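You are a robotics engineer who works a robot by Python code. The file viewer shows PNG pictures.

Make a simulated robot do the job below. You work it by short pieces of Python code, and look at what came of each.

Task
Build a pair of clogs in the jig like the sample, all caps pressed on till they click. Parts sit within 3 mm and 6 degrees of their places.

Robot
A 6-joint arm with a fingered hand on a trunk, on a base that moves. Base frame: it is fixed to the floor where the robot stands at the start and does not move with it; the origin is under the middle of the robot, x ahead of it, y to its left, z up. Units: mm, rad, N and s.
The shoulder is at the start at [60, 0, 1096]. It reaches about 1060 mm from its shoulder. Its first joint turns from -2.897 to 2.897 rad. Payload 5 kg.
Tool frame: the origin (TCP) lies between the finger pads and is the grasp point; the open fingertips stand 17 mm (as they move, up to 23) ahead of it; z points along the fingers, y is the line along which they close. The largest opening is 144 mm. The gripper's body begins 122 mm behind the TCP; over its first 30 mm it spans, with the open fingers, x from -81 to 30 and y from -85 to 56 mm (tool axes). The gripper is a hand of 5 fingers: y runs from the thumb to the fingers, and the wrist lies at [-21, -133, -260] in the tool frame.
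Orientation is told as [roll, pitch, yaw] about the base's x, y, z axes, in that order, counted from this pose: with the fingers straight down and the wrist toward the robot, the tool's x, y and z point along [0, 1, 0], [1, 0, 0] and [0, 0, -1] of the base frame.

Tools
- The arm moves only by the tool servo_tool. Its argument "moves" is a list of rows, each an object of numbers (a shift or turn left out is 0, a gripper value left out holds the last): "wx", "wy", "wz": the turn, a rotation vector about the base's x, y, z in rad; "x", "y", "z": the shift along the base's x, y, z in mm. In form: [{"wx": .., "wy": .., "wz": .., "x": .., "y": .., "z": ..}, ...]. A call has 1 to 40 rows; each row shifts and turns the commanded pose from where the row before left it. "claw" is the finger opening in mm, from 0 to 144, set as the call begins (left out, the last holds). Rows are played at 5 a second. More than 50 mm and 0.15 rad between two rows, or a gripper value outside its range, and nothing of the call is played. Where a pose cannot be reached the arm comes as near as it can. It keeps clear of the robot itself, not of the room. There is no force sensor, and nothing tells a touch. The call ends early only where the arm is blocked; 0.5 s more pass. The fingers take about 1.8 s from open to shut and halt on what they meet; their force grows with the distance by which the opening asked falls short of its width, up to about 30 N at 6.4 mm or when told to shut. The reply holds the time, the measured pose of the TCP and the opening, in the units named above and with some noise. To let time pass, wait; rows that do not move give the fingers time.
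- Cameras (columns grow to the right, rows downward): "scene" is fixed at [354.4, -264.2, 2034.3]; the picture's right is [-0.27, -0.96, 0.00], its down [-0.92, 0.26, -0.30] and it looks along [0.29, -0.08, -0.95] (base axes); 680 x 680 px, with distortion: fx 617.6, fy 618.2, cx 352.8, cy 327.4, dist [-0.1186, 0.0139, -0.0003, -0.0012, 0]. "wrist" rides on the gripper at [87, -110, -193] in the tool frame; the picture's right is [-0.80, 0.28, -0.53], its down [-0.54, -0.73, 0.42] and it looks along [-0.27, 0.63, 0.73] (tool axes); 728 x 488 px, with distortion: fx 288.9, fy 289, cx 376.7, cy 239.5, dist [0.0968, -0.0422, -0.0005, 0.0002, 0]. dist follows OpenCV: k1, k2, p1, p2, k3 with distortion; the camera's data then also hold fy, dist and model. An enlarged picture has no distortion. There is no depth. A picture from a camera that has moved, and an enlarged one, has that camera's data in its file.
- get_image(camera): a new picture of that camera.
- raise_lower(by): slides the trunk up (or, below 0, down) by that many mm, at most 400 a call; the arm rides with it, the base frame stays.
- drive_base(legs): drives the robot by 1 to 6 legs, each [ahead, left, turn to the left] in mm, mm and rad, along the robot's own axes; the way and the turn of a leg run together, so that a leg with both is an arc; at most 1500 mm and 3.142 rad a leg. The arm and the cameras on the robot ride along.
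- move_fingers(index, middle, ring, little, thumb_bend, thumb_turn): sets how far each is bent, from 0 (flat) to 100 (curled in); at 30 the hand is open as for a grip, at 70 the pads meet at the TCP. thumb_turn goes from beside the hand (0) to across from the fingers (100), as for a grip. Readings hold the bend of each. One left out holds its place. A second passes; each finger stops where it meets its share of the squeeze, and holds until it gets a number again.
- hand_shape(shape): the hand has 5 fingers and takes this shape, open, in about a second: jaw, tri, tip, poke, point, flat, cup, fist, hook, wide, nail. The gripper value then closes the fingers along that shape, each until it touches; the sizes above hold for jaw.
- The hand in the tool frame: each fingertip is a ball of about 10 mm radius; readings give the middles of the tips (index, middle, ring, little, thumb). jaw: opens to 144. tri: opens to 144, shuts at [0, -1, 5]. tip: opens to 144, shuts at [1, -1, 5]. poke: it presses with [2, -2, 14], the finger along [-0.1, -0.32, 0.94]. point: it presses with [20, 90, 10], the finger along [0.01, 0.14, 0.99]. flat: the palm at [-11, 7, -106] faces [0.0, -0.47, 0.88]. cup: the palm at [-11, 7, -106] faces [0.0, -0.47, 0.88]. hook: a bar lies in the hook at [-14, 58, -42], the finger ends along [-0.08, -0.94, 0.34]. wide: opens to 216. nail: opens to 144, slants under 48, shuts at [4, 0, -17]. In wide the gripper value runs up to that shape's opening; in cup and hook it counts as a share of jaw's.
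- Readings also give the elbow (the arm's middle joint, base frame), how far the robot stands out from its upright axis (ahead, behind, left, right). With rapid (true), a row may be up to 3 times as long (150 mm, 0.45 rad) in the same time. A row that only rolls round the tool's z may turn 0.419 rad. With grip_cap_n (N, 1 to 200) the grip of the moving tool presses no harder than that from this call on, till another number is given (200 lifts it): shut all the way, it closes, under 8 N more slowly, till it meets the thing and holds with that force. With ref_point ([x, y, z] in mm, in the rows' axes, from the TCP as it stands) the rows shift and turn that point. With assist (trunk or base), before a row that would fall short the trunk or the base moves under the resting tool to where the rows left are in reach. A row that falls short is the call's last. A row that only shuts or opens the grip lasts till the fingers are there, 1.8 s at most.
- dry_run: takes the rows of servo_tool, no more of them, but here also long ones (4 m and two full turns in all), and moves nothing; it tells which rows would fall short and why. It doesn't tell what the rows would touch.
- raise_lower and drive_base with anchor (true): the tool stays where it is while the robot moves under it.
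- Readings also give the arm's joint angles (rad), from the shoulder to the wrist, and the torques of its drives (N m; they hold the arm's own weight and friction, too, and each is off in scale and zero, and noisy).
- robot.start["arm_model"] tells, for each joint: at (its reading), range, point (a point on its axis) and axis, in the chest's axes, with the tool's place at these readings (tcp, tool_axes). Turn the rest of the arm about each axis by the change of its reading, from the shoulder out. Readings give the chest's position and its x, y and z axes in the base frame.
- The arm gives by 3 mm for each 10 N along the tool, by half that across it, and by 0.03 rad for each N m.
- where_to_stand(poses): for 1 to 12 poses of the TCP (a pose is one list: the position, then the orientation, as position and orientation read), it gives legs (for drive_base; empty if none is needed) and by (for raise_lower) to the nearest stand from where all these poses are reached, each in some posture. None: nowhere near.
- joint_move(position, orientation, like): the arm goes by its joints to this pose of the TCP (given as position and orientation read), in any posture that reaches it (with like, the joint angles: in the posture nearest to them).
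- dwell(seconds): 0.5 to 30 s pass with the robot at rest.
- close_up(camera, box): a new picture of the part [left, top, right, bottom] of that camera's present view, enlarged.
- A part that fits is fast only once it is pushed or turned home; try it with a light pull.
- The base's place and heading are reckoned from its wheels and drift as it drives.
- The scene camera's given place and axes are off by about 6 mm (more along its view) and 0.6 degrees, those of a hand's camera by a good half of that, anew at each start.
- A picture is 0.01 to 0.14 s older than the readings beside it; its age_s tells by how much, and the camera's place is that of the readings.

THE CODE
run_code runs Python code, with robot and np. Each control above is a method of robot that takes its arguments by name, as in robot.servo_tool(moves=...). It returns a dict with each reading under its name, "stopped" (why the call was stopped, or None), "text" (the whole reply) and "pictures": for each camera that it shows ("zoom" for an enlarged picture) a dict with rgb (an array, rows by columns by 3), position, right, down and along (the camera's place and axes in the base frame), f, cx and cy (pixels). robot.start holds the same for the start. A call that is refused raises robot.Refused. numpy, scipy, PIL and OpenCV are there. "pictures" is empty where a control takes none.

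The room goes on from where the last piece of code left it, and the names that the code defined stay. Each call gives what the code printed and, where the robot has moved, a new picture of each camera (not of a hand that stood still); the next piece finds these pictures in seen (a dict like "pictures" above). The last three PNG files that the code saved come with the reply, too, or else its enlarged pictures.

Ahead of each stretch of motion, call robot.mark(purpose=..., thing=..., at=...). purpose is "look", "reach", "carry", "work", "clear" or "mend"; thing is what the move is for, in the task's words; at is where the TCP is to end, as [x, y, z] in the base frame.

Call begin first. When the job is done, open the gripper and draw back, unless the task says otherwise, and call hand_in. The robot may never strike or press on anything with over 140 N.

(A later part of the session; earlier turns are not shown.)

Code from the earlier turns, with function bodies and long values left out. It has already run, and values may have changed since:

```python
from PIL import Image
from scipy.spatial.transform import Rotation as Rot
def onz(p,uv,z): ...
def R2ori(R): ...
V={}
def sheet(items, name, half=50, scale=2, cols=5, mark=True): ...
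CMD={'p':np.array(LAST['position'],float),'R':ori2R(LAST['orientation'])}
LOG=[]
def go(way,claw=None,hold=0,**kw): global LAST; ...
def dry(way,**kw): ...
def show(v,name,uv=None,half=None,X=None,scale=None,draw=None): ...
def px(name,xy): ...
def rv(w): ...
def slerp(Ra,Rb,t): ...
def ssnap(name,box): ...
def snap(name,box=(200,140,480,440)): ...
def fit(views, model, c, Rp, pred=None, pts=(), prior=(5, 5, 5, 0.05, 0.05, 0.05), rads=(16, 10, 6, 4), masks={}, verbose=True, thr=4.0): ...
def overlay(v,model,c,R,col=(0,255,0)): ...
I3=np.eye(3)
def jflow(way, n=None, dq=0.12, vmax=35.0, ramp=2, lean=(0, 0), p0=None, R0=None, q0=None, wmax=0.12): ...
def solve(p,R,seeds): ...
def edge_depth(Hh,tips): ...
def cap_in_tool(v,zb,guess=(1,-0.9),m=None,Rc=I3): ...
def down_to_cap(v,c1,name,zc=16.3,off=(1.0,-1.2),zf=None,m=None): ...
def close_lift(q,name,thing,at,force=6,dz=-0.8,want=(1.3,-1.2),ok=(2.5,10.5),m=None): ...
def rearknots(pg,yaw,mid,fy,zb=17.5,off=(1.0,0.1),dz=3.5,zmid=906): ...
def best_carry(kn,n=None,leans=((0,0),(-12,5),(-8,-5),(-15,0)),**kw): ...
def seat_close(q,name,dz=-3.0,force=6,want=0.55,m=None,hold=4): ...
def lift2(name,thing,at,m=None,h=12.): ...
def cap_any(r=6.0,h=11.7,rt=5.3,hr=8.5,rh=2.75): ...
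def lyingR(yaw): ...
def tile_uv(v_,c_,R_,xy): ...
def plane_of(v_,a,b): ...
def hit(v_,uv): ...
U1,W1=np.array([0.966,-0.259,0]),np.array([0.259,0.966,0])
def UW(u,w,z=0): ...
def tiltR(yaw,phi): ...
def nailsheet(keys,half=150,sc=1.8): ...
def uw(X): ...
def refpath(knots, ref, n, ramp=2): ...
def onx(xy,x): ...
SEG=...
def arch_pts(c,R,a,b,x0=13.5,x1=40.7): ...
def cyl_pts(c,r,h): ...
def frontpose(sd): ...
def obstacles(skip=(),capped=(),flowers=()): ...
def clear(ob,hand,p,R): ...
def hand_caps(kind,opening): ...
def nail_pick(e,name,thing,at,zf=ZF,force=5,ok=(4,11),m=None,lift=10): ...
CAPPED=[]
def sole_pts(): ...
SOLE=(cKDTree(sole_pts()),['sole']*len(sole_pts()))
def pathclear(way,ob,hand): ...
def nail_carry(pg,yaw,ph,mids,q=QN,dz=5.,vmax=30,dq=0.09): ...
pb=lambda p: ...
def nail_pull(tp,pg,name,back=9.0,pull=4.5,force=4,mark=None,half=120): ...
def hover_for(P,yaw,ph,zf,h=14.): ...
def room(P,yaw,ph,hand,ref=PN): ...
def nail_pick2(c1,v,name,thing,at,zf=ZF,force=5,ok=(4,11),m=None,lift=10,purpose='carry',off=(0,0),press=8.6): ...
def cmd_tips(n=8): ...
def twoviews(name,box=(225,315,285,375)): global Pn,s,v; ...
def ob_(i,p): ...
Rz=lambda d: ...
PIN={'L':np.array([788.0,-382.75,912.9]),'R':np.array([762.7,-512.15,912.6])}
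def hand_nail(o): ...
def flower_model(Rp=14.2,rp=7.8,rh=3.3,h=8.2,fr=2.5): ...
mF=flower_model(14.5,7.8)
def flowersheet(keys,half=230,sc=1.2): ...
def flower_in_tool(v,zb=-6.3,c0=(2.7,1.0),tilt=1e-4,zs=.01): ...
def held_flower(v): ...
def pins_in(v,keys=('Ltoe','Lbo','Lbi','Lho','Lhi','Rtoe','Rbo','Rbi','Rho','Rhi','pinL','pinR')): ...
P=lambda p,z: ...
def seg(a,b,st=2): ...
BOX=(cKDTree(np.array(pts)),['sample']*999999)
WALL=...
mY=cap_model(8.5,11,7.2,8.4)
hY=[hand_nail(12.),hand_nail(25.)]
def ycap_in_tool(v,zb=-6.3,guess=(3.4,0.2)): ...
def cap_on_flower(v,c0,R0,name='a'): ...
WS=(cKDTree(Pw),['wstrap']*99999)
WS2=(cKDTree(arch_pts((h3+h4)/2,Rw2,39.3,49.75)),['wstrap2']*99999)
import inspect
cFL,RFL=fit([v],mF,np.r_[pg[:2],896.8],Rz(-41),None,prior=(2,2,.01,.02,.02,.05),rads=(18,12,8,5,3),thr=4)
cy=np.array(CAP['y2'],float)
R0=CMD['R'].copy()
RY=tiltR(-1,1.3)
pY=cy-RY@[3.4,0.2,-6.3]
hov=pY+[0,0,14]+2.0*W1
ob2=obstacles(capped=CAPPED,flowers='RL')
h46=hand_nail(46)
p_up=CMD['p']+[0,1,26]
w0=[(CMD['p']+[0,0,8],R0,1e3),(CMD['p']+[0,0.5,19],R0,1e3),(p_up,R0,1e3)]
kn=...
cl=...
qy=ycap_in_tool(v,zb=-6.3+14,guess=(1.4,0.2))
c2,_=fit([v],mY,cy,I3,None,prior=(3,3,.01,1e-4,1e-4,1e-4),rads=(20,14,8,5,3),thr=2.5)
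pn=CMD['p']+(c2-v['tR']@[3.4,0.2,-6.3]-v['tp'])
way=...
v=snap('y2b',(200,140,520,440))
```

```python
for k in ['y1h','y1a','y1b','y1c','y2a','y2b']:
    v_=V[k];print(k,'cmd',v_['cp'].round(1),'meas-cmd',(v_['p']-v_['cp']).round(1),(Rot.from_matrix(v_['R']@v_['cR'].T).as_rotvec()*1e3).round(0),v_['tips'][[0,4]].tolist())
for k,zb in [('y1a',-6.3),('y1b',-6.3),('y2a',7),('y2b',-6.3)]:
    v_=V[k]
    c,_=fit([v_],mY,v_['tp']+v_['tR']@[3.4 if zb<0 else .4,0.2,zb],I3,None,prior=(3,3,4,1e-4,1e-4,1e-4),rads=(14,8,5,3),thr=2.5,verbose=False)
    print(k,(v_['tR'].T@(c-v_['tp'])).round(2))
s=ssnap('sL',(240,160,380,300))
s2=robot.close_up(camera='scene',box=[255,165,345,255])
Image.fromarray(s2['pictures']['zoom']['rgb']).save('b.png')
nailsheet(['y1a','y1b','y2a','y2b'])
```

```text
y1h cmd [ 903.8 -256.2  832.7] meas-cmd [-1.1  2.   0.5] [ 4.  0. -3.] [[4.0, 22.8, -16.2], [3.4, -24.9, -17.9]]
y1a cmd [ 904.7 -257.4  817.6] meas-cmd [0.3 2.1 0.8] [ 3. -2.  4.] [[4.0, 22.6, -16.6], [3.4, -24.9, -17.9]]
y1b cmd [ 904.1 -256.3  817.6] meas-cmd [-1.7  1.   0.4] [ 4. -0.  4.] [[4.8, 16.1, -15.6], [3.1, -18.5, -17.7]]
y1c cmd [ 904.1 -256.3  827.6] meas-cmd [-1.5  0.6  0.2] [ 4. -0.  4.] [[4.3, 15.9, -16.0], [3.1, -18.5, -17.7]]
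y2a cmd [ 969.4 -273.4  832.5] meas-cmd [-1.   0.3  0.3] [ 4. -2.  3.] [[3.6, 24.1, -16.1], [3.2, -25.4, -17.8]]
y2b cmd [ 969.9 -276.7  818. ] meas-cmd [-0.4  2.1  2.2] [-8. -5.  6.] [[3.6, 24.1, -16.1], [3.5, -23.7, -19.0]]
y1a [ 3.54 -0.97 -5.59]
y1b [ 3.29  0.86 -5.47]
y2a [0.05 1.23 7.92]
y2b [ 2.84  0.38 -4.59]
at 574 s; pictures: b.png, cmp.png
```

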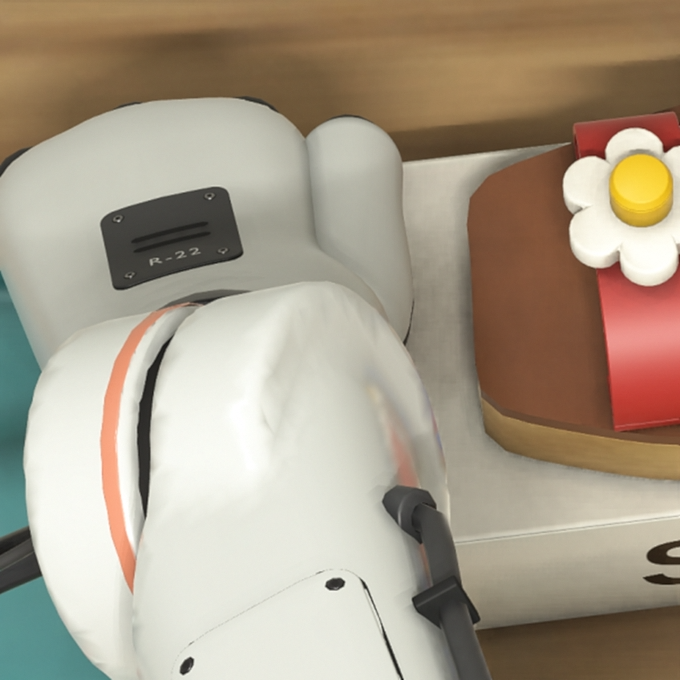

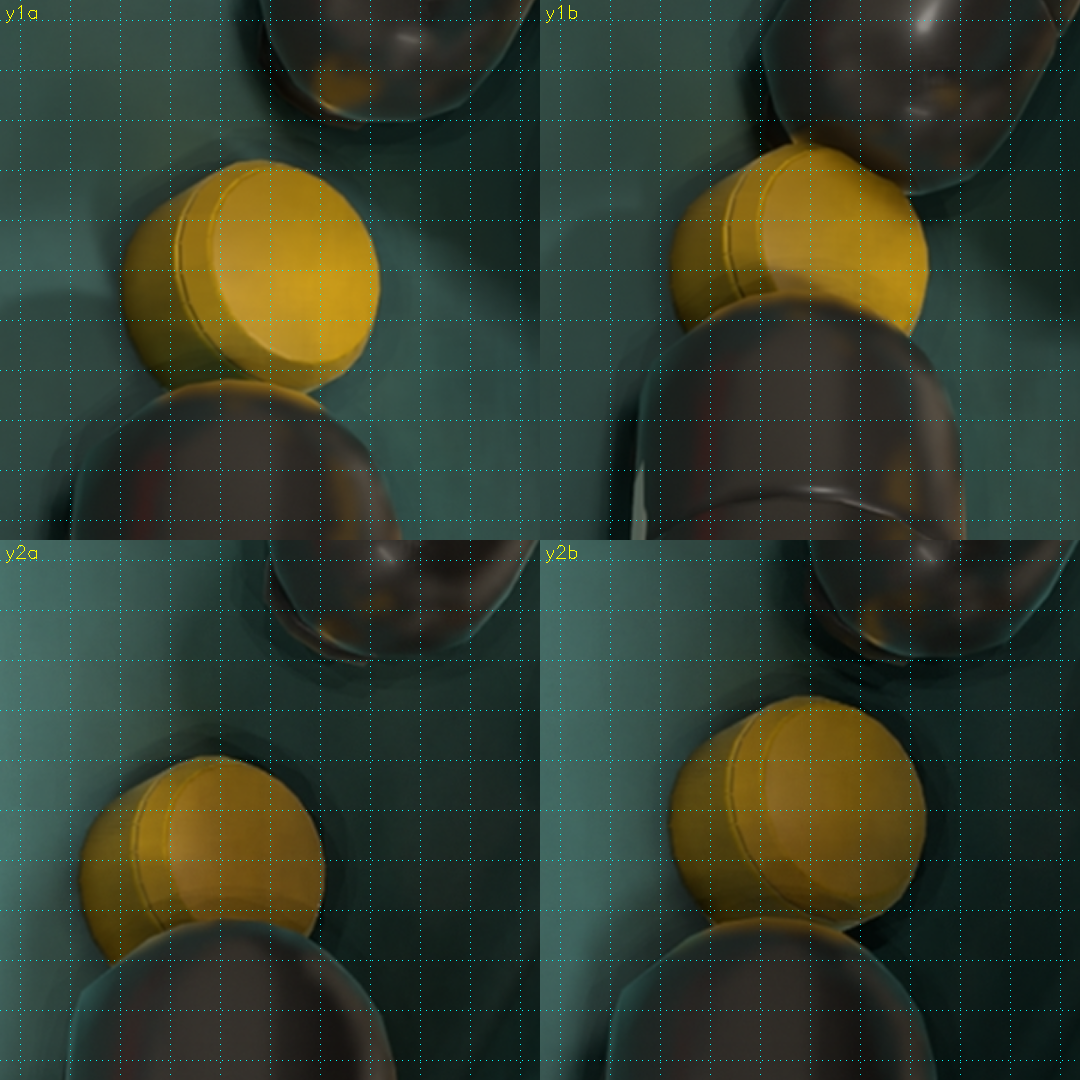

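```python
for k,zb,g in [('y1h',8,(2,1)),('y2a',7.5,(.3,1))]:
    v_=V[k]
    for z0 in (-1,0,1):
        c,_=fit([v_],mY,v_['tp']+v_['tR']@[g[0],g[1],zb+z0],I3,None,prior=(3,3,4,1e-4,1e-4,1e-4),rads=(14,8,5,3),thr=2.5,verbose=False)
        print(k,(v_['tR'].T@(c-v_['tp'])).round(2))
ref=CMD['p']+RY@[3.4,0.2,-6.3]
for a in (0,-2,-3,-4):
    R=rv([np.radians(a),0,0])@RY;p=ref-R@[3.4,0.2,-6.3]
    print(a,p.round(2),[clear(o,h,p,R) for o in (BOX,WALL) for h in hY])
# other gold cap grips for comparison: log entries near the floor
for L in LOG:
    if 816<L[1][2]<819.5 and L[0]>330: print(L[0],L[1].round(1),np.degrees(R2ori(L[2])).round(1),L[3].round(1),(L[4]*1e3).round(0))
s=ssnap('sL',(325,250,375,305))
show(s,'a',X=np.array([788.3,-382.6,905.]),half=120,draw=[(np.array([[788.0,-382.75,912.9]]),(0,255,255))])
```

```text
y1h [2.82 1.95 8.65]
y1h [2.77 2.   8.75]
y1h [2.75 2.05 8.83]
y2a [-0.46  1.96  9.02]
y2a [-0.04  1.35  8.12]
y2a [-0.07  1.38  8.18]
0 [ 969.88 -276.73  818.  ] [(3.2, 'lPIP', 'sample'), (3.7, 'lPIP', 'sample'), (6.8, 'tIP', 'wall'), (5.3, 'tIP', 'wall')]
-2 [ 969.88 -276.94  818.13] [(5.2, 'lPIP', 'sample'), (5.6, 'lPIP', 'sample'), (7.3, 'tIP', 'wall'), (5.8, 'tIP', 'wall')]
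-3 [ 969.88 -277.05  818.19] [(6.2, 'lPIP', 'sample'), (6.5, 'lPIP', 'sample'), (7.5, 'tIP', 'wall'), (6.0, 'tIP', 'wall')]
-4 [ 969.88 -277.15  818.26] [(7.1, 'lPIP', 'sample'), (7.5, 'lPIP', 'sample'), (7.7, 'tIP', 'wall'), (6.2, 'tIP', 'wall')]
331.3 [ 835.7 -142.7  817.7] [  0.   0. -31.] [0.3 1.5 1.5] [-2. -1. -6.]
333.1 [ 835.7 -142.7  817.7] [  0.   0. -31.] [0.2 1.6 1.4] [-1. -0. -6.]
346.4 [762.7 -89.4 817.5] [   0.    0. -110.] [-1.2  1.5  0.7] [0. 1. 1.]
348.5 [762.7 -89.4 817.5] [   0.    0. -110.] [-1.   1.7  0.6] [2. 0. 1.]
365.7 [ 755.5 -237.2  817.5] [  0.   0. -15.] [0.3 0.9 0.5] [-2. -6. -2.]
367.0 [ 755.5 -237.2  817.5] [  0.   0. -15.] [-0.8  0.5 -0.1] [-1. -2. -4.]
401.5 [ 729.8 -170.9  816.7] [   6.    0. -103.] [-1.7  1.1  0. ] [-4.  1.  1.]
402.8 [ 729.8 -170.9  816.7] [   6.    0. -103.] [-1.5  1.1 -0.5] [-4.  1.  1.]
448.8 [ 725.8 -170.7  818.3] [ 20.   0. -15.] [-1.1  0.5  0.2] [2. 6. 2.]
450.1 [ 725.8 -170.7  818.3] [ 20.   0. -15.] [-0.6 -1.5  0.4] [ 1. 10.  2.]
460.3 [ 733.  -163.   816.9] [  3.    0.  -16.5] [-1.7  1.7  0.8] [-4. -4.  5.]
462.0 [ 733.  -163.   816.9] [  3.    0.  -16.5] [-0.9  0.3 -0. ] [-4. -4.  5.]
462.9 [ 733.  -163.   818.7] [  3.    0.  -16.5] [-1.4  1.1 -0.6] [-3. -2.  6.]
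463.9 [ 732.4 -165.   816.9] [  3.    0.  -16.5] [-2.1  0.   1.7] [-4. -4.  5.]
465.2 [ 732.4 -165.   816.9] [  3.    0.  -16.5] [-2.4  0.1  1.7] [-3. -2.  5.]
476.1 [ 727.  -160.5  816.4] [   0.    0. -103.] [-0.7  1.2  1.1] [-7.  3.  6.]
477.1 [ 727.  -160.5  816.4] [   0.    0. -103.] [-1.1  0.8  0.9] [-7.  3.  6.]
479.9 [ 727.  -160.5  818.6] [   0.    0. -103.] [-1.7  0.8 -0.5] [-4.  2.  7.]
481.1 [ 727.  -160.5  818.6] [   0.    0. -103.] [-1.4  1.8 -0.9] [-4.  2.  7.]
481.7 [ 728.7 -160.9  817.6] [   0.    0. -103.] [-0.7  1.2 -0.1] [-4.  2.  7.]
483.2 [ 728.7 -160.9  817.6] [   0.    0. -103.] [-0.7  0.8  0.2] [-7.  3.  6.]
500.5 [866.8  61.4 817.3] [  0.    0.  -46.7] [-1.1  1.7  0.7] [-0. -3. -1.]
502.0 [866.8  61.4 817.3] [  0.    0.  -46.7] [-1.6  0.4  1.3] [ 1. -1. -1.]
519.6 [ 904.7 -257.4  817.6] [  0.    0.  -38.5] [0.3 2.1 0.8] [ 3. -2.  4.]
520.0 [ 904.1 -256.3  817.6] [  0.    0.  -38.5] [-1.3  0.7  0.9] [ 3. -2.  4.]
522.0 [ 904.1 -256.3  817.6] [  0.    0.  -38.5] [-1.7  1.   0.4] [ 4. -0.  4.]
542.0 [957.6  50.3 817.3] [  0.    0.  -14.4] [-1.1  1.5  1.9] [ 1. -3.  5.]
543.6 [957.6  50.3 817.3] [  0.    0.  -14.4] [-0.9  1.7  1.8] [ 1. -5.  5.]
574.1 [ 969.9 -276.7  818. ] [-1.3  0.  -1. ] [-0.4  2.1  2.2] [-8. -5.  6.]
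at 574 s; pictures: a.png
```

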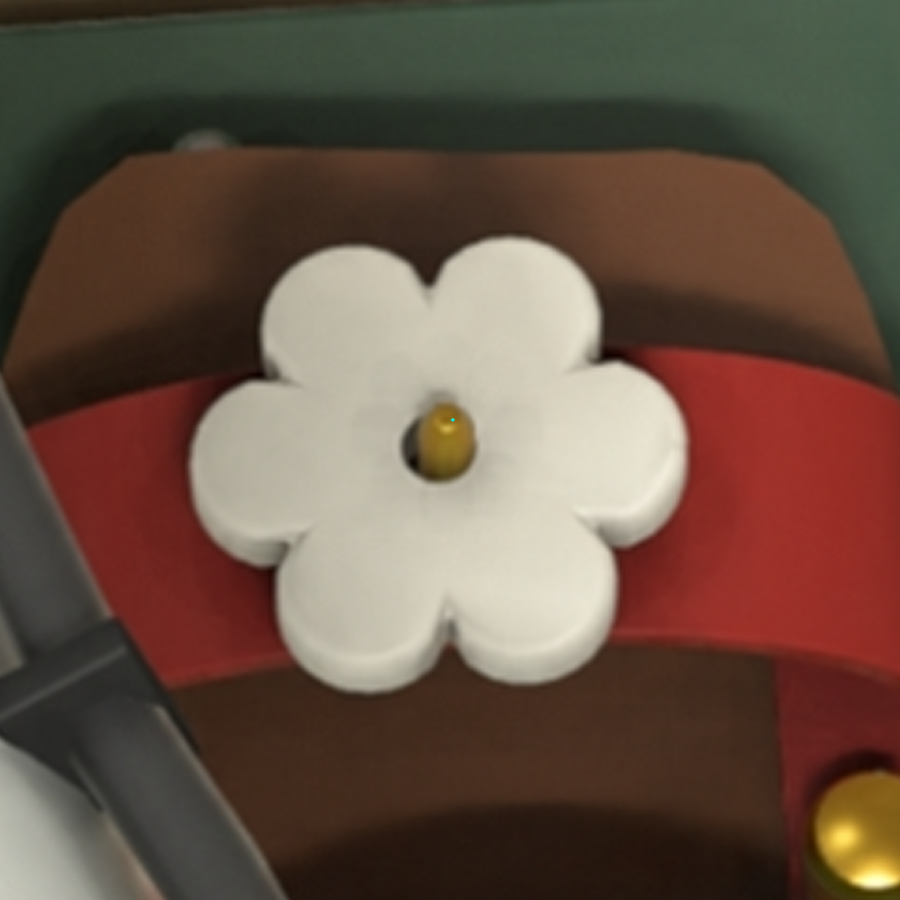

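```python
print('pin scene',onz(s,px('a',(447,414)),912.9))
PINL_scene=onz(s,px('a',(447,414)),912.9)
qr=np.array([3.4,0.2,-16.])
ref=CMD['p']+RY@qr+[0,0,0.3]
RY2=rv([np.radians(-4),0,0])@tiltR(0,1.0)
p2=ref-RY2@qr
print(p2,[clear(o,h,p2,RY2) for o in (BOX,WALL) for h in hY])
Rm=slerp(RY,RY2,.55)
way=[(ref+[0,0,0.4]-Rm@qr,Rm,1e3),(p2,RY2,1e3)]
assert dry(way).startswith('every')
go(way)
v=snap('y2c',(200,140,520,440))
def ycap_free(v,g=(3.4,0.2,-5.5)):
    c,_=fit([v],mY,v['tp']+v['tR']@g,I3,None,prior=(3,3,4,1e-4,1e-4,1e-4),rads=(14,8,5,3),thr=2.5,verbose=False)
    return (v['tR'].T@(c-v['tp'])).round(2),(v['tR'].T@(c+[0,0,10]-v['tp'])).round(2)
print(ycap_in_tool(v),ycap_free(v),ycap_free(V['y1b']))
nailsheet(['y1a','y1b','y2b','y2c'])
```

```text
pin scene [ 788.61 -382.44  912.9 ]
[ 969.95 -277.75  818.58] [(6.6, 'lPIP', 'sample'), (7.0, 'lPIP', 'sample'), (6.4, 'tIP', 'wall'), (4.9, 'tIP', 'wall')]
t 574.9 cmd [ 970.  -277.7  818.6] meas-cmd [-1.   0.4  1.1] [ 1. -5.  4.] open 26.7 stop None tq [-1.15, -34.88, 0.4, -8.97, -0.17, -1.19, -0.02]
[ 4.4   0.57 -6.39] (array([ 3.45,  1.82, -4.32]), array([  2.57,   1.87, -14.28])) (array([ 3.31,  0.82, -5.53]), array([  3.32,   0.8 , -15.53]))
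at 575 s; pictures: scene, wrist, cmp.png
```

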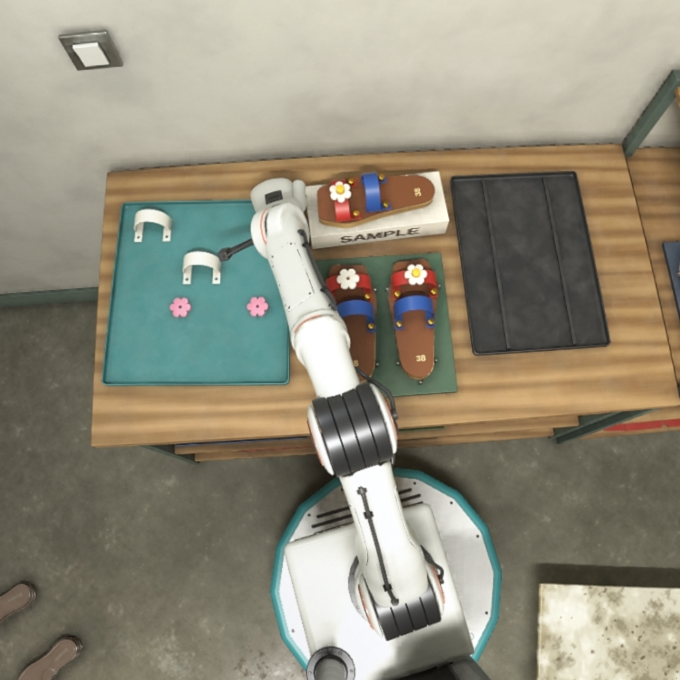

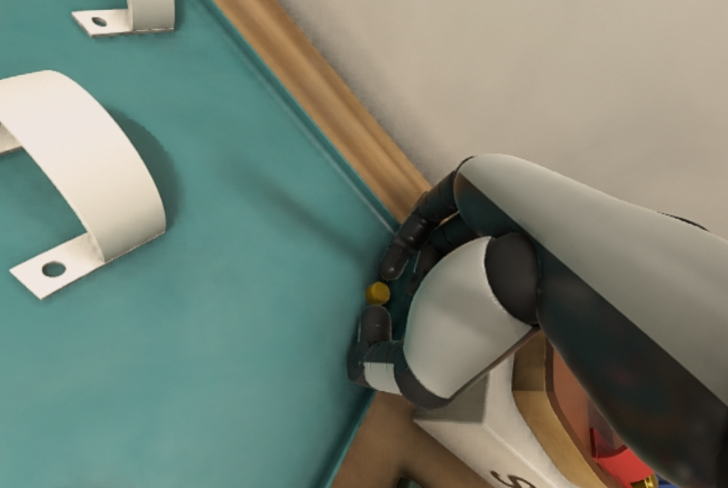

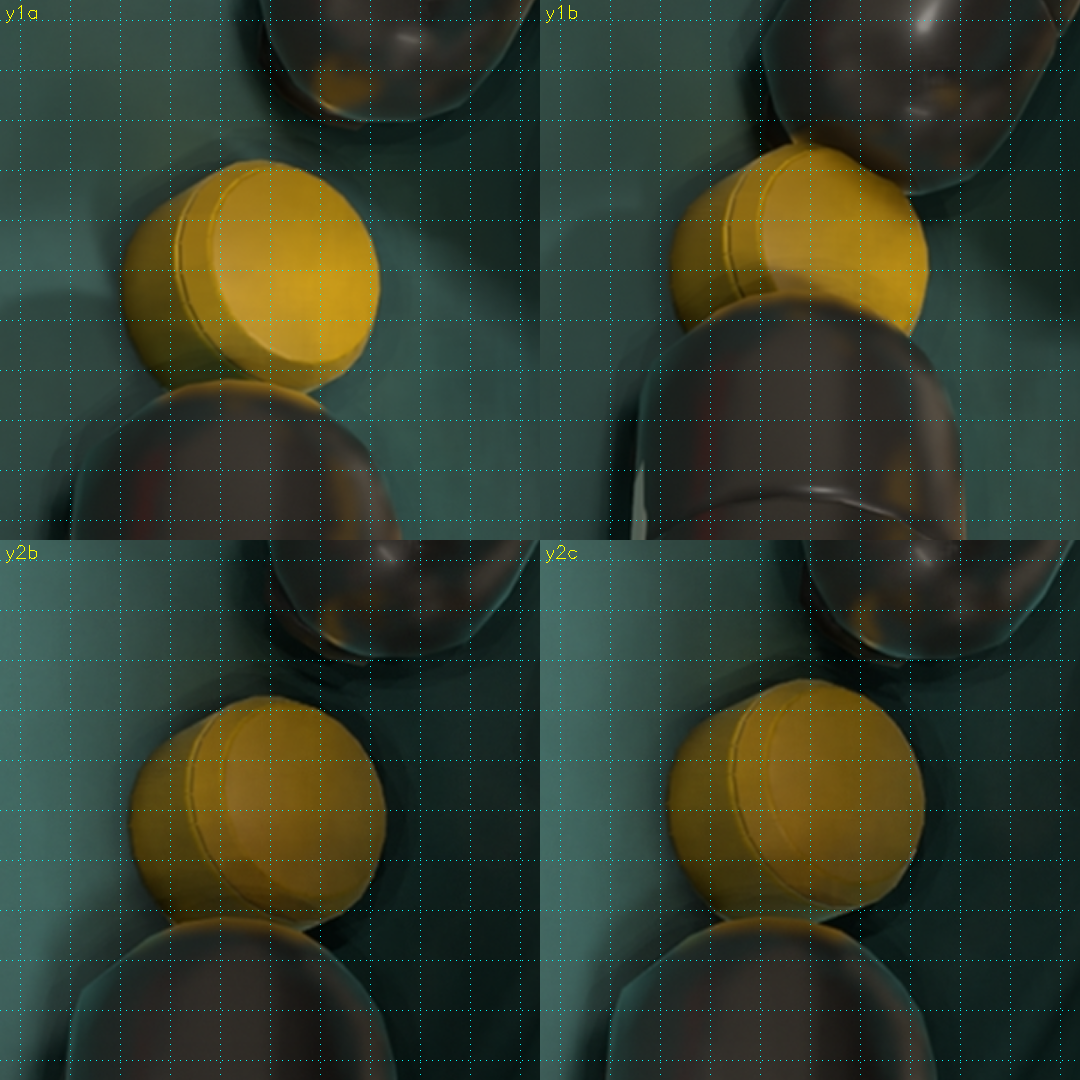

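```python
for L in LOG:
    if 516<L[0]<524 or L[0]>572: print(L[0],L[1].round(1),L[3].round(1),(L[4]*1e3).round(0),L[6])
for k in ('y1a','y1b','y1c','y2b','y2c'):
    v_=V[k]
    c,_=fit([v_],mY,v_['tp']+v_['tR']@[3.6,0.2,-5.8],I3,None,prior=(3,3,.01,1e-4,1e-4,1e-4),rads=(14,8,5,3),thr=2.5,verbose=False)
    print(k,(v_['tR'].T@(c-v_['tp'])).round(2),(v_['tR'].T@(c+[0,0,10]-v_['tp'])).round(2))
show(V['y2c'],'a',X=c+[0,0,8],half=260)
```

```text
518.0 [ 903.8 -256.2  832.7] [-1.1  2.   0.5] [ 4.  0. -3.] [-1.84, -34.67, -0.41, -9.49, -2.07, -0.63, 0.18]
519.6 [ 904.7 -257.4  817.6] [0.3 2.1 0.8] [ 3. -2.  4.] [-1.57, -31.9, -0.09, -9.12, -1.73, -0.37, 0.03]
520.0 [ 904.1 -256.3  817.6] [-1.3  0.7  0.9] [ 3. -2.  4.] [-2.42, -32.84, 0.48, -8.17, -1.6, -0.43, -0.05]
522.0 [ 904.1 -256.3  817.6] [-1.7  1.   0.4] [ 4. -0.  4.] [-1.09, -32.79, -0.12, -9.26, -1.63, -0.46, 0.0]
523.3 [ 904.1 -256.3  827.6] [-1.5  0.6  0.2] [ 4. -0.  4.] [-0.91, -34.58, 0.42, -9.73, -1.82, -0.66, -0.06]
572.9 [ 969.4 -273.4  832.5] [-1.   0.3  0.3] [ 4. -2.  3.] [-2.37, -37.9, 0.24, -10.36, -0.11, -1.42, 0.06]
574.1 [ 969.9 -276.7  818. ] [-0.4  2.1  2.2] [-8. -5.  6.] [0.43, -33.82, 0.09, -8.78, -0.2, -1.14, 0.22]
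574.9 [ 970.  -277.7  818.6] [-1.   0.4  1.1] [ 1. -5.  4.] [-1.15, -34.88, 0.4, -8.97, -0.17, -1.19, -0.02]
y1a [ 3.63 -1.09 -5.8 ] [  3.67  -1.08 -15.8 ]
y1b [ 3.42  0.65 -5.8 ] [  3.43   0.64 -15.8 ]
y1c [ 3.69  0.12 -5.8 ] [  3.7   0.1 -15.8]
y2b [ 3.39 -0.37 -5.8 ] [  3.06  -0.31 -15.79]
y2c [ 4.18  0.87 -5.85] [  3.3    0.92 -15.81]
at 575 s; pictures: a.png
```

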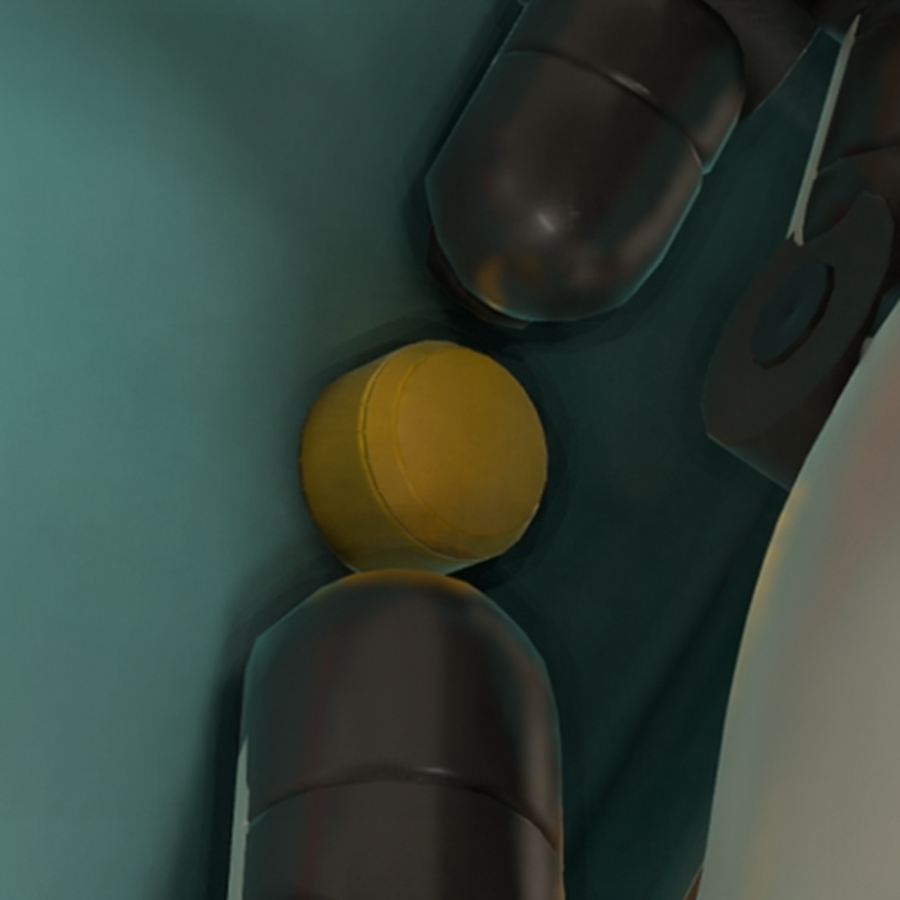

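```python
go([],claw=0,grip_cap_n=5,hold=5)
v=snap('y2d',(200,140,520,440))
robot.mark(purpose='carry',thing='yellow cap for the left clog',at=[785.,-383.,912.])
p=CMD['p'].copy()
go([(p+[0,0,4],RY2,1e3),(p+[-0.5,1.5,10],RY2,1e3)])
v=snap('y2e',(200,140,520,440))
nailsheet(['y1b','y1c','y2d','y2e'])
for k in ('y2d','y2e'):
    v_=V[k]
    c,_=fit([v_],mY,v_['tp']+v_['tR']@[4.2,0.2,-5.8],I3,None,prior=(3,3,.01,1e-4,1e-4,1e-4),rads=(14,8,5,3),thr=2.5,verbose=False)
    print(k,(v_['tR'].T@(c-v_['tp'])).round(2),(v_['tR'].T@(c+[0,0,10]-v_['tp'])).round(2),v_['tips'][[0,4]].tolist())
```

```text
t 576.8 cmd [ 970.  -277.7  818.6] meas-cmd [-1.3  0.9  0.8] [ 2. -4.  4.] open 12.6 stop None tq [-1.35, -35.36, 0.4, -9.59, -0.33, -1.19, 0.0]
t 577.7 cmd [ 969.5 -276.2  828.6] meas-cmd [-0.6  0.4 -1.2] [ 1. -3.  3.] open 12.1 stop None tq [-1.75, -37.57, 0.1, -10.37, -0.45, -1.25, 0.25]
y2d [ 4.02  0.67 -5.78] [  3.14   0.7  -15.74] [[3.6, 15.6, -15.8], [3.0, -16.8, -18.1]]
y2e [ 4.68  0.15 -5.84] [  3.79   0.18 -15.8 ] [[3.6, 15.6, -15.8], [3.0, -16.8, -18.1]]
at 578 s; pictures: scene, wrist, cmp.png
```

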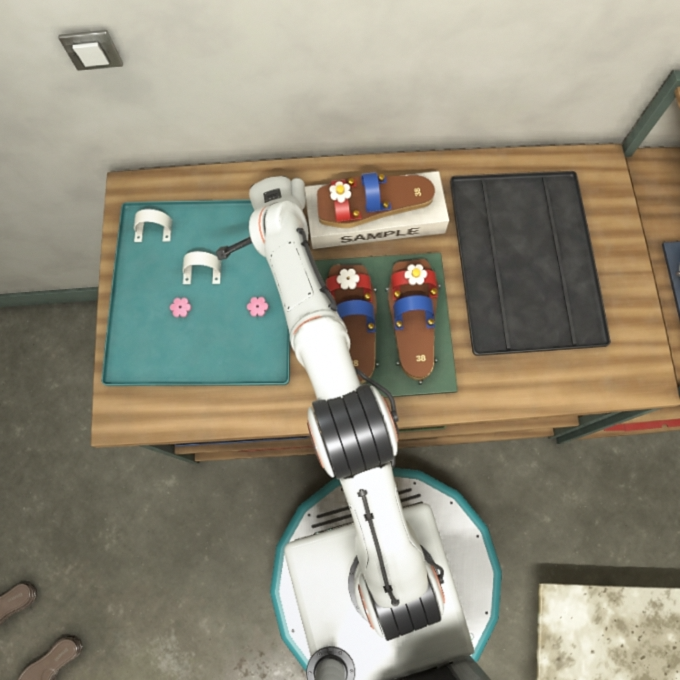

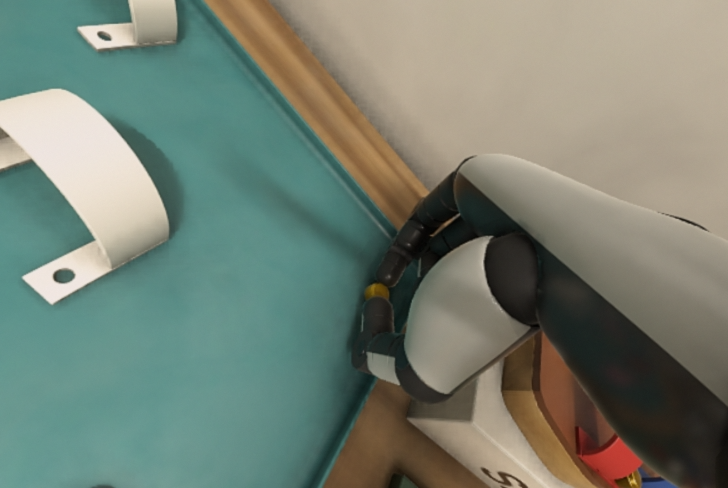

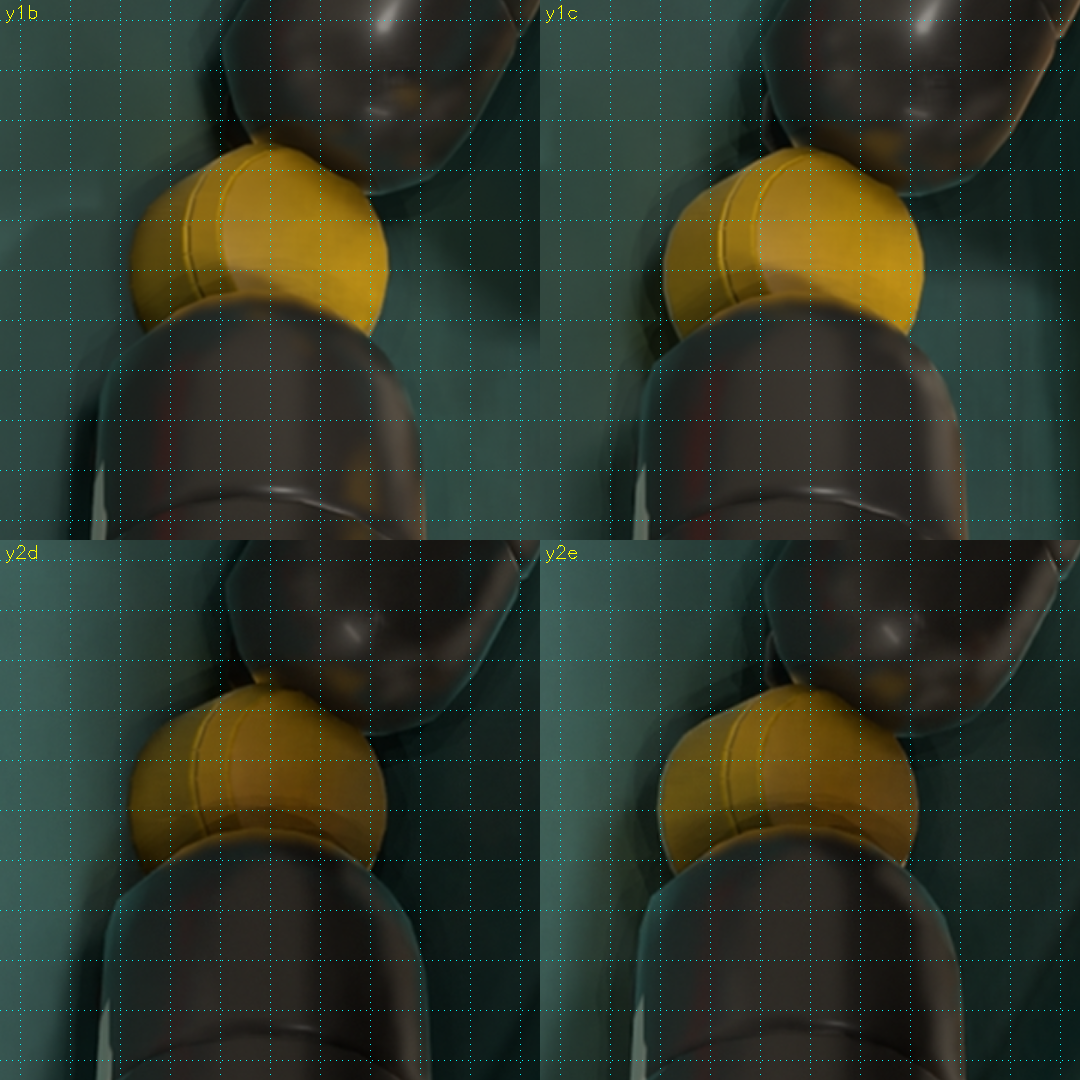

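```python
p=CMD['p'].copy()
w1=[(p-4*U1+2*W1+[0,0,0.5],RY2,1e3),(p-16*U1+6*W1+[0,0,1],RY2,1e3),(p-30*U1+9*W1+[0,0,1],RY2,1e3),(p-38*U1+10*W1+[0,0,1],RY2,1e3)]
print([[clear(o,hY[0],w[0],w[1])[0] for w in w1] for o in (BOX,WALL)])
assert dry(w1).startswith('every')
go(w1)
v=snap('y2f',(200,140,520,440))
nailsheet(['y2d','y2e','y2f','y1c'])
for k in ('y2e','y2f'):
    v_=V[k]
    c,_=fit([v_],mY,v_['tp']+v_['tR']@[4.2,0.2,-5.8],I3,None,prior=(3,3,.01,1e-4,1e-4,1e-4),rads=(14,8,5,3),thr=2.5,verbose=False)
    print(k,(v_['tR'].T@(c-v_['tp'])).round(2),(v_['tR'].T@(c+[0,0,10]-v_['tp'])).round(2),v_['tips'][[0,4]].tolist())
```

```text
[[13.7, 18.6, 22.9, 24.7], [15.3, 18.6, 20.9, 21.7]]
t 578.9 cmd [ 935.3 -256.7  829.6] meas-cmd [-2.   0.6 -2.1] [ 1. -3.  3.] open 12.0 stop None tq [-1.38, -35.19, 0.4, -10.49, -0.2, -1.31, 0.07]
y2e [ 4.68  0.15 -5.84] [  3.79   0.18 -15.8 ] [[3.6, 15.6, -15.8], [3.0, -16.8, -18.1]]
y2f [ 4.7   0.14 -5.84] [  3.83   0.15 -15.81] [[3.6, 15.6, -15.8], [3.0, -16.8, -18.1]]
at 579 s; pictures: scene, wrist, cmp.png
```

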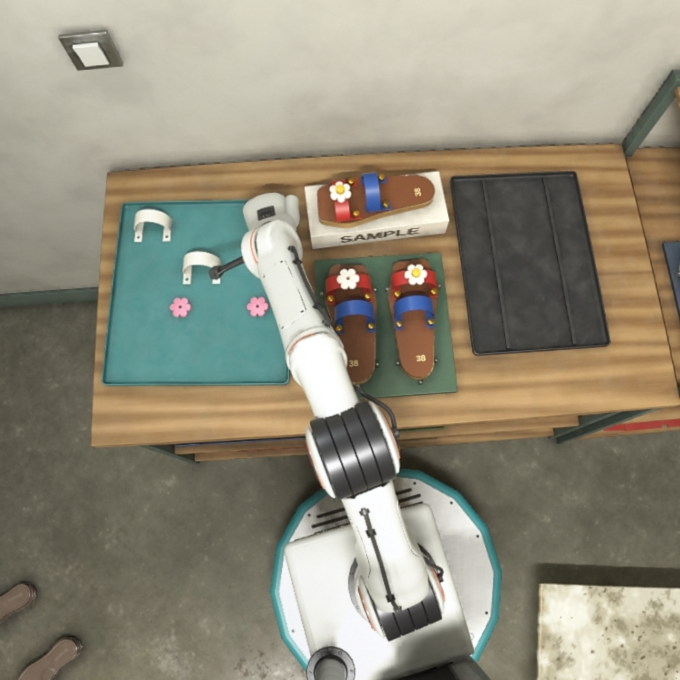

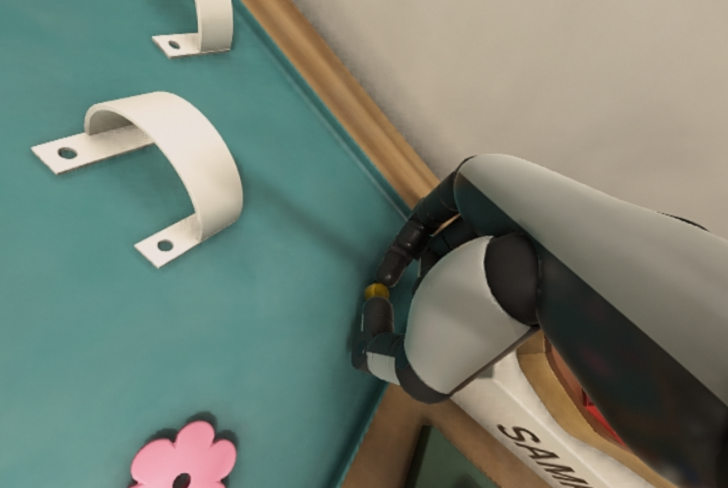

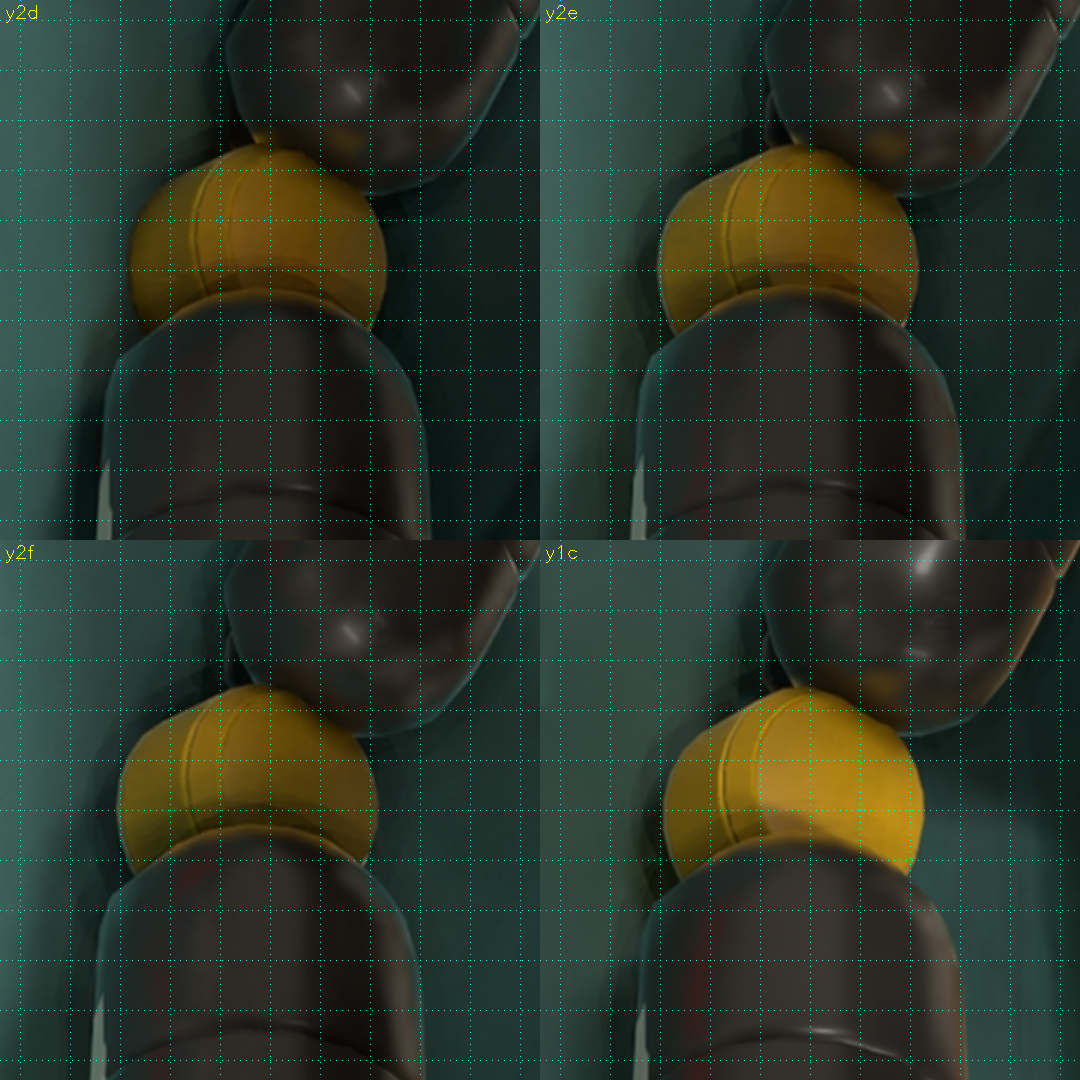

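```python
pg=np.array([788.65,-382.4,912.9]); PIN['L']=pg
qy=np.array([4.7,0.14,-5.84])
ob3=obstacles(skip=('pinL',),capped=CAPPED,flowers='R')
for yaw in (0,-15,-25,-35,-45,-55,-62):
    R=Rz(yaw)@RY2;p=pg+[0,0,-8]-R@qy
    print(yaw,[clear(ob3,h,p,R) for h in hY],clear(BOX,hY[0],p,R))
sF,sR=fit([V['sL']],mF,np.r_[pg[:2],896.8],Rz(-41),None,prior=(2,2,.01,.002,.002,.05),rads=(18,12,8,5,3),thr=4)
print('pin - flower (scene)',(PINL_scene-sF).round(2),' (wrist)',(np.array([788.69,-382.36,912.9])-cFL).round(2))
show(V['sL'],'a',X=sF+[0,0,8],half=120,draw=[overlay(V['sL'],mF,sF,sR,(255,0,255))])
```

```text
0 [(-1.8, 'tprox', 'blueL'), (-2.1, 'tprox', 'blueL')] (51.2, 'iprox', 'sample')
-15 [(-1.0, 'tprox', 'blueL'), (-0.9, 'tprox', 'blueL')] (45.9, 'iprox', 'sample')
-25 [(1.9, 'tprox', 'blueL'), (1.2, 'tIP', 'blueL')] (46.8, 'iprox', 'sample')
-35 [(5.1, 'tIP', 'blueL'), (4.3, 'tIP', 'blueL')] (49.6, 'iPIP', 'sample')
-45 [(9.6, 'tIP', 'blueL'), (9.2, 'tIP', 'blueL')] (56.5, 'iPIP', 'sample')
-55 [(11.1, 'idist', 'redL'), (13.2, 'idist', 'redL')] (66.0, 'iPIP', 'sample')
-62 [(11.3, 'idist', 'redL'), (13.4, 'idist', 'redL')] (73.3, 'iPIP', 'sample')
fit [ 788.88 -381.69  896.8 ] rpy [  0.    -0.   -42.05] n [109] inl 0.91 sd [0.07 0.07 0.01] [0.11 0.11 0.36]
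pin - flower (scene) [-0.27 -0.75 16.1 ]  (wrist) [-0.16 -0.6  16.1 ]
at 579 s; pictures: a.png
```

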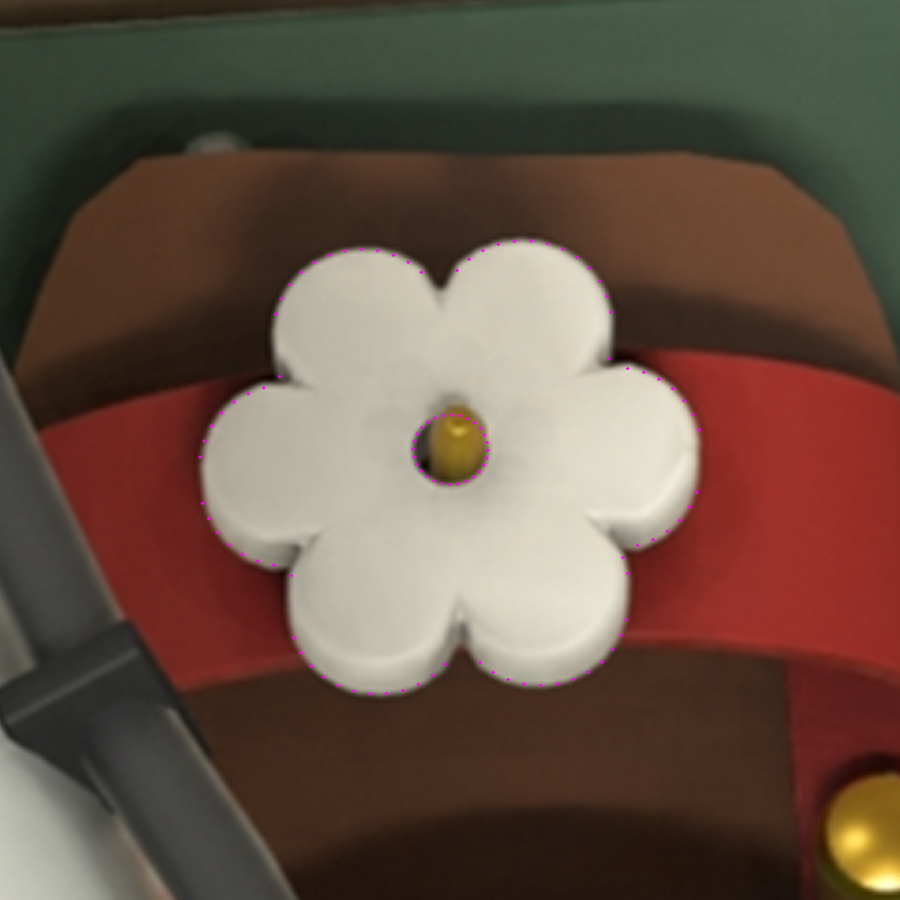

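```python
R0=CMD['R'].copy(); tR=Rz(-58)@RY2
tp=pg+[0.3,-1.6,5.8]-tR@qy
print(uw(CMD['p']),uw(tp))
kn=[(UW(168,20,868),slerp(R0,tR,.2),34),(UW(120,-30,918),slerp(R0,tR,.62),40),(tp+30*W1+[0,0,11],slerp(R0,tR,.97),36),(tp,tR,13)]
way=jflow(kn,dq=0.12,vmax=40,ramp=2)
ob4=obstacles(capped=CAPPED,flowers='R')
cl={nm:[min(clear(o,h,w[0],w[1])[0] for h in hY) for w in way] for nm,o in (('jig',ob4),('SOLE',SOLE),('WS2',WS2),('BOX',BOX),('WALL',WALL))}
print(len(way),{k:min(c) for k,c in cl.items()});print([uw(w[0]+w[1]@qy).round(0).tolist() for w in way])
assert min(min(c) for c in cl.values())>5 and dry(way).startswith('every')
robot.mark(purpose='carry',thing='yellow cap onto the left flower pin',at=[float(x) for x in tp-[0,0,13]])
go(way)
v=snap('yl1',(150,120,460,488))
sheet([('yl1',n) for n in ('Ltoe','Lbo','Rtoe')],'s1',half=60,scale=3,cols=3)
nailsheet(['y2f','yl1'])
```

```text
[216.   22.2 829.6] [ 103.9 -142.3  913.3]
15 {'jig': 12.5, 'SOLE': 57.4, 'WS2': 101.5, 'BOX': 27.1, 'WALL': 24.8}
[[209.0, 28.0, 840.0], [196.0, 28.0, 850.0], [183.0, 28.0, 861.0], [169.0, 26.0, 872.0], [156.0, 20.0, 885.0], [144.0, 10.0, 899.0], [134.0, -3.0, 912.0], [126.0, -18.0, 921.0], [118.0, -35.0, 925.0], [113.0, -57.0, 927.0], [110.0, -82.0, 929.0], [107.0, -109.0, 930.0], [107.0, -123.0, 928.0], [107.0, -134.0, 923.0], [108.0, -139.0, 919.0]]
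t 582.3 cmd [ 784.5 -386.6  913.3] meas-cmd [-2.8 -1.2 -2. ] [-2. -1.  4.] open 10.7 stop None tq [-2.46, -26.69, -0.14, -9.58, -2.67, -0.25, 0.25]
at 582 s; pictures: scene, wrist, s1.png, cmp.png
```

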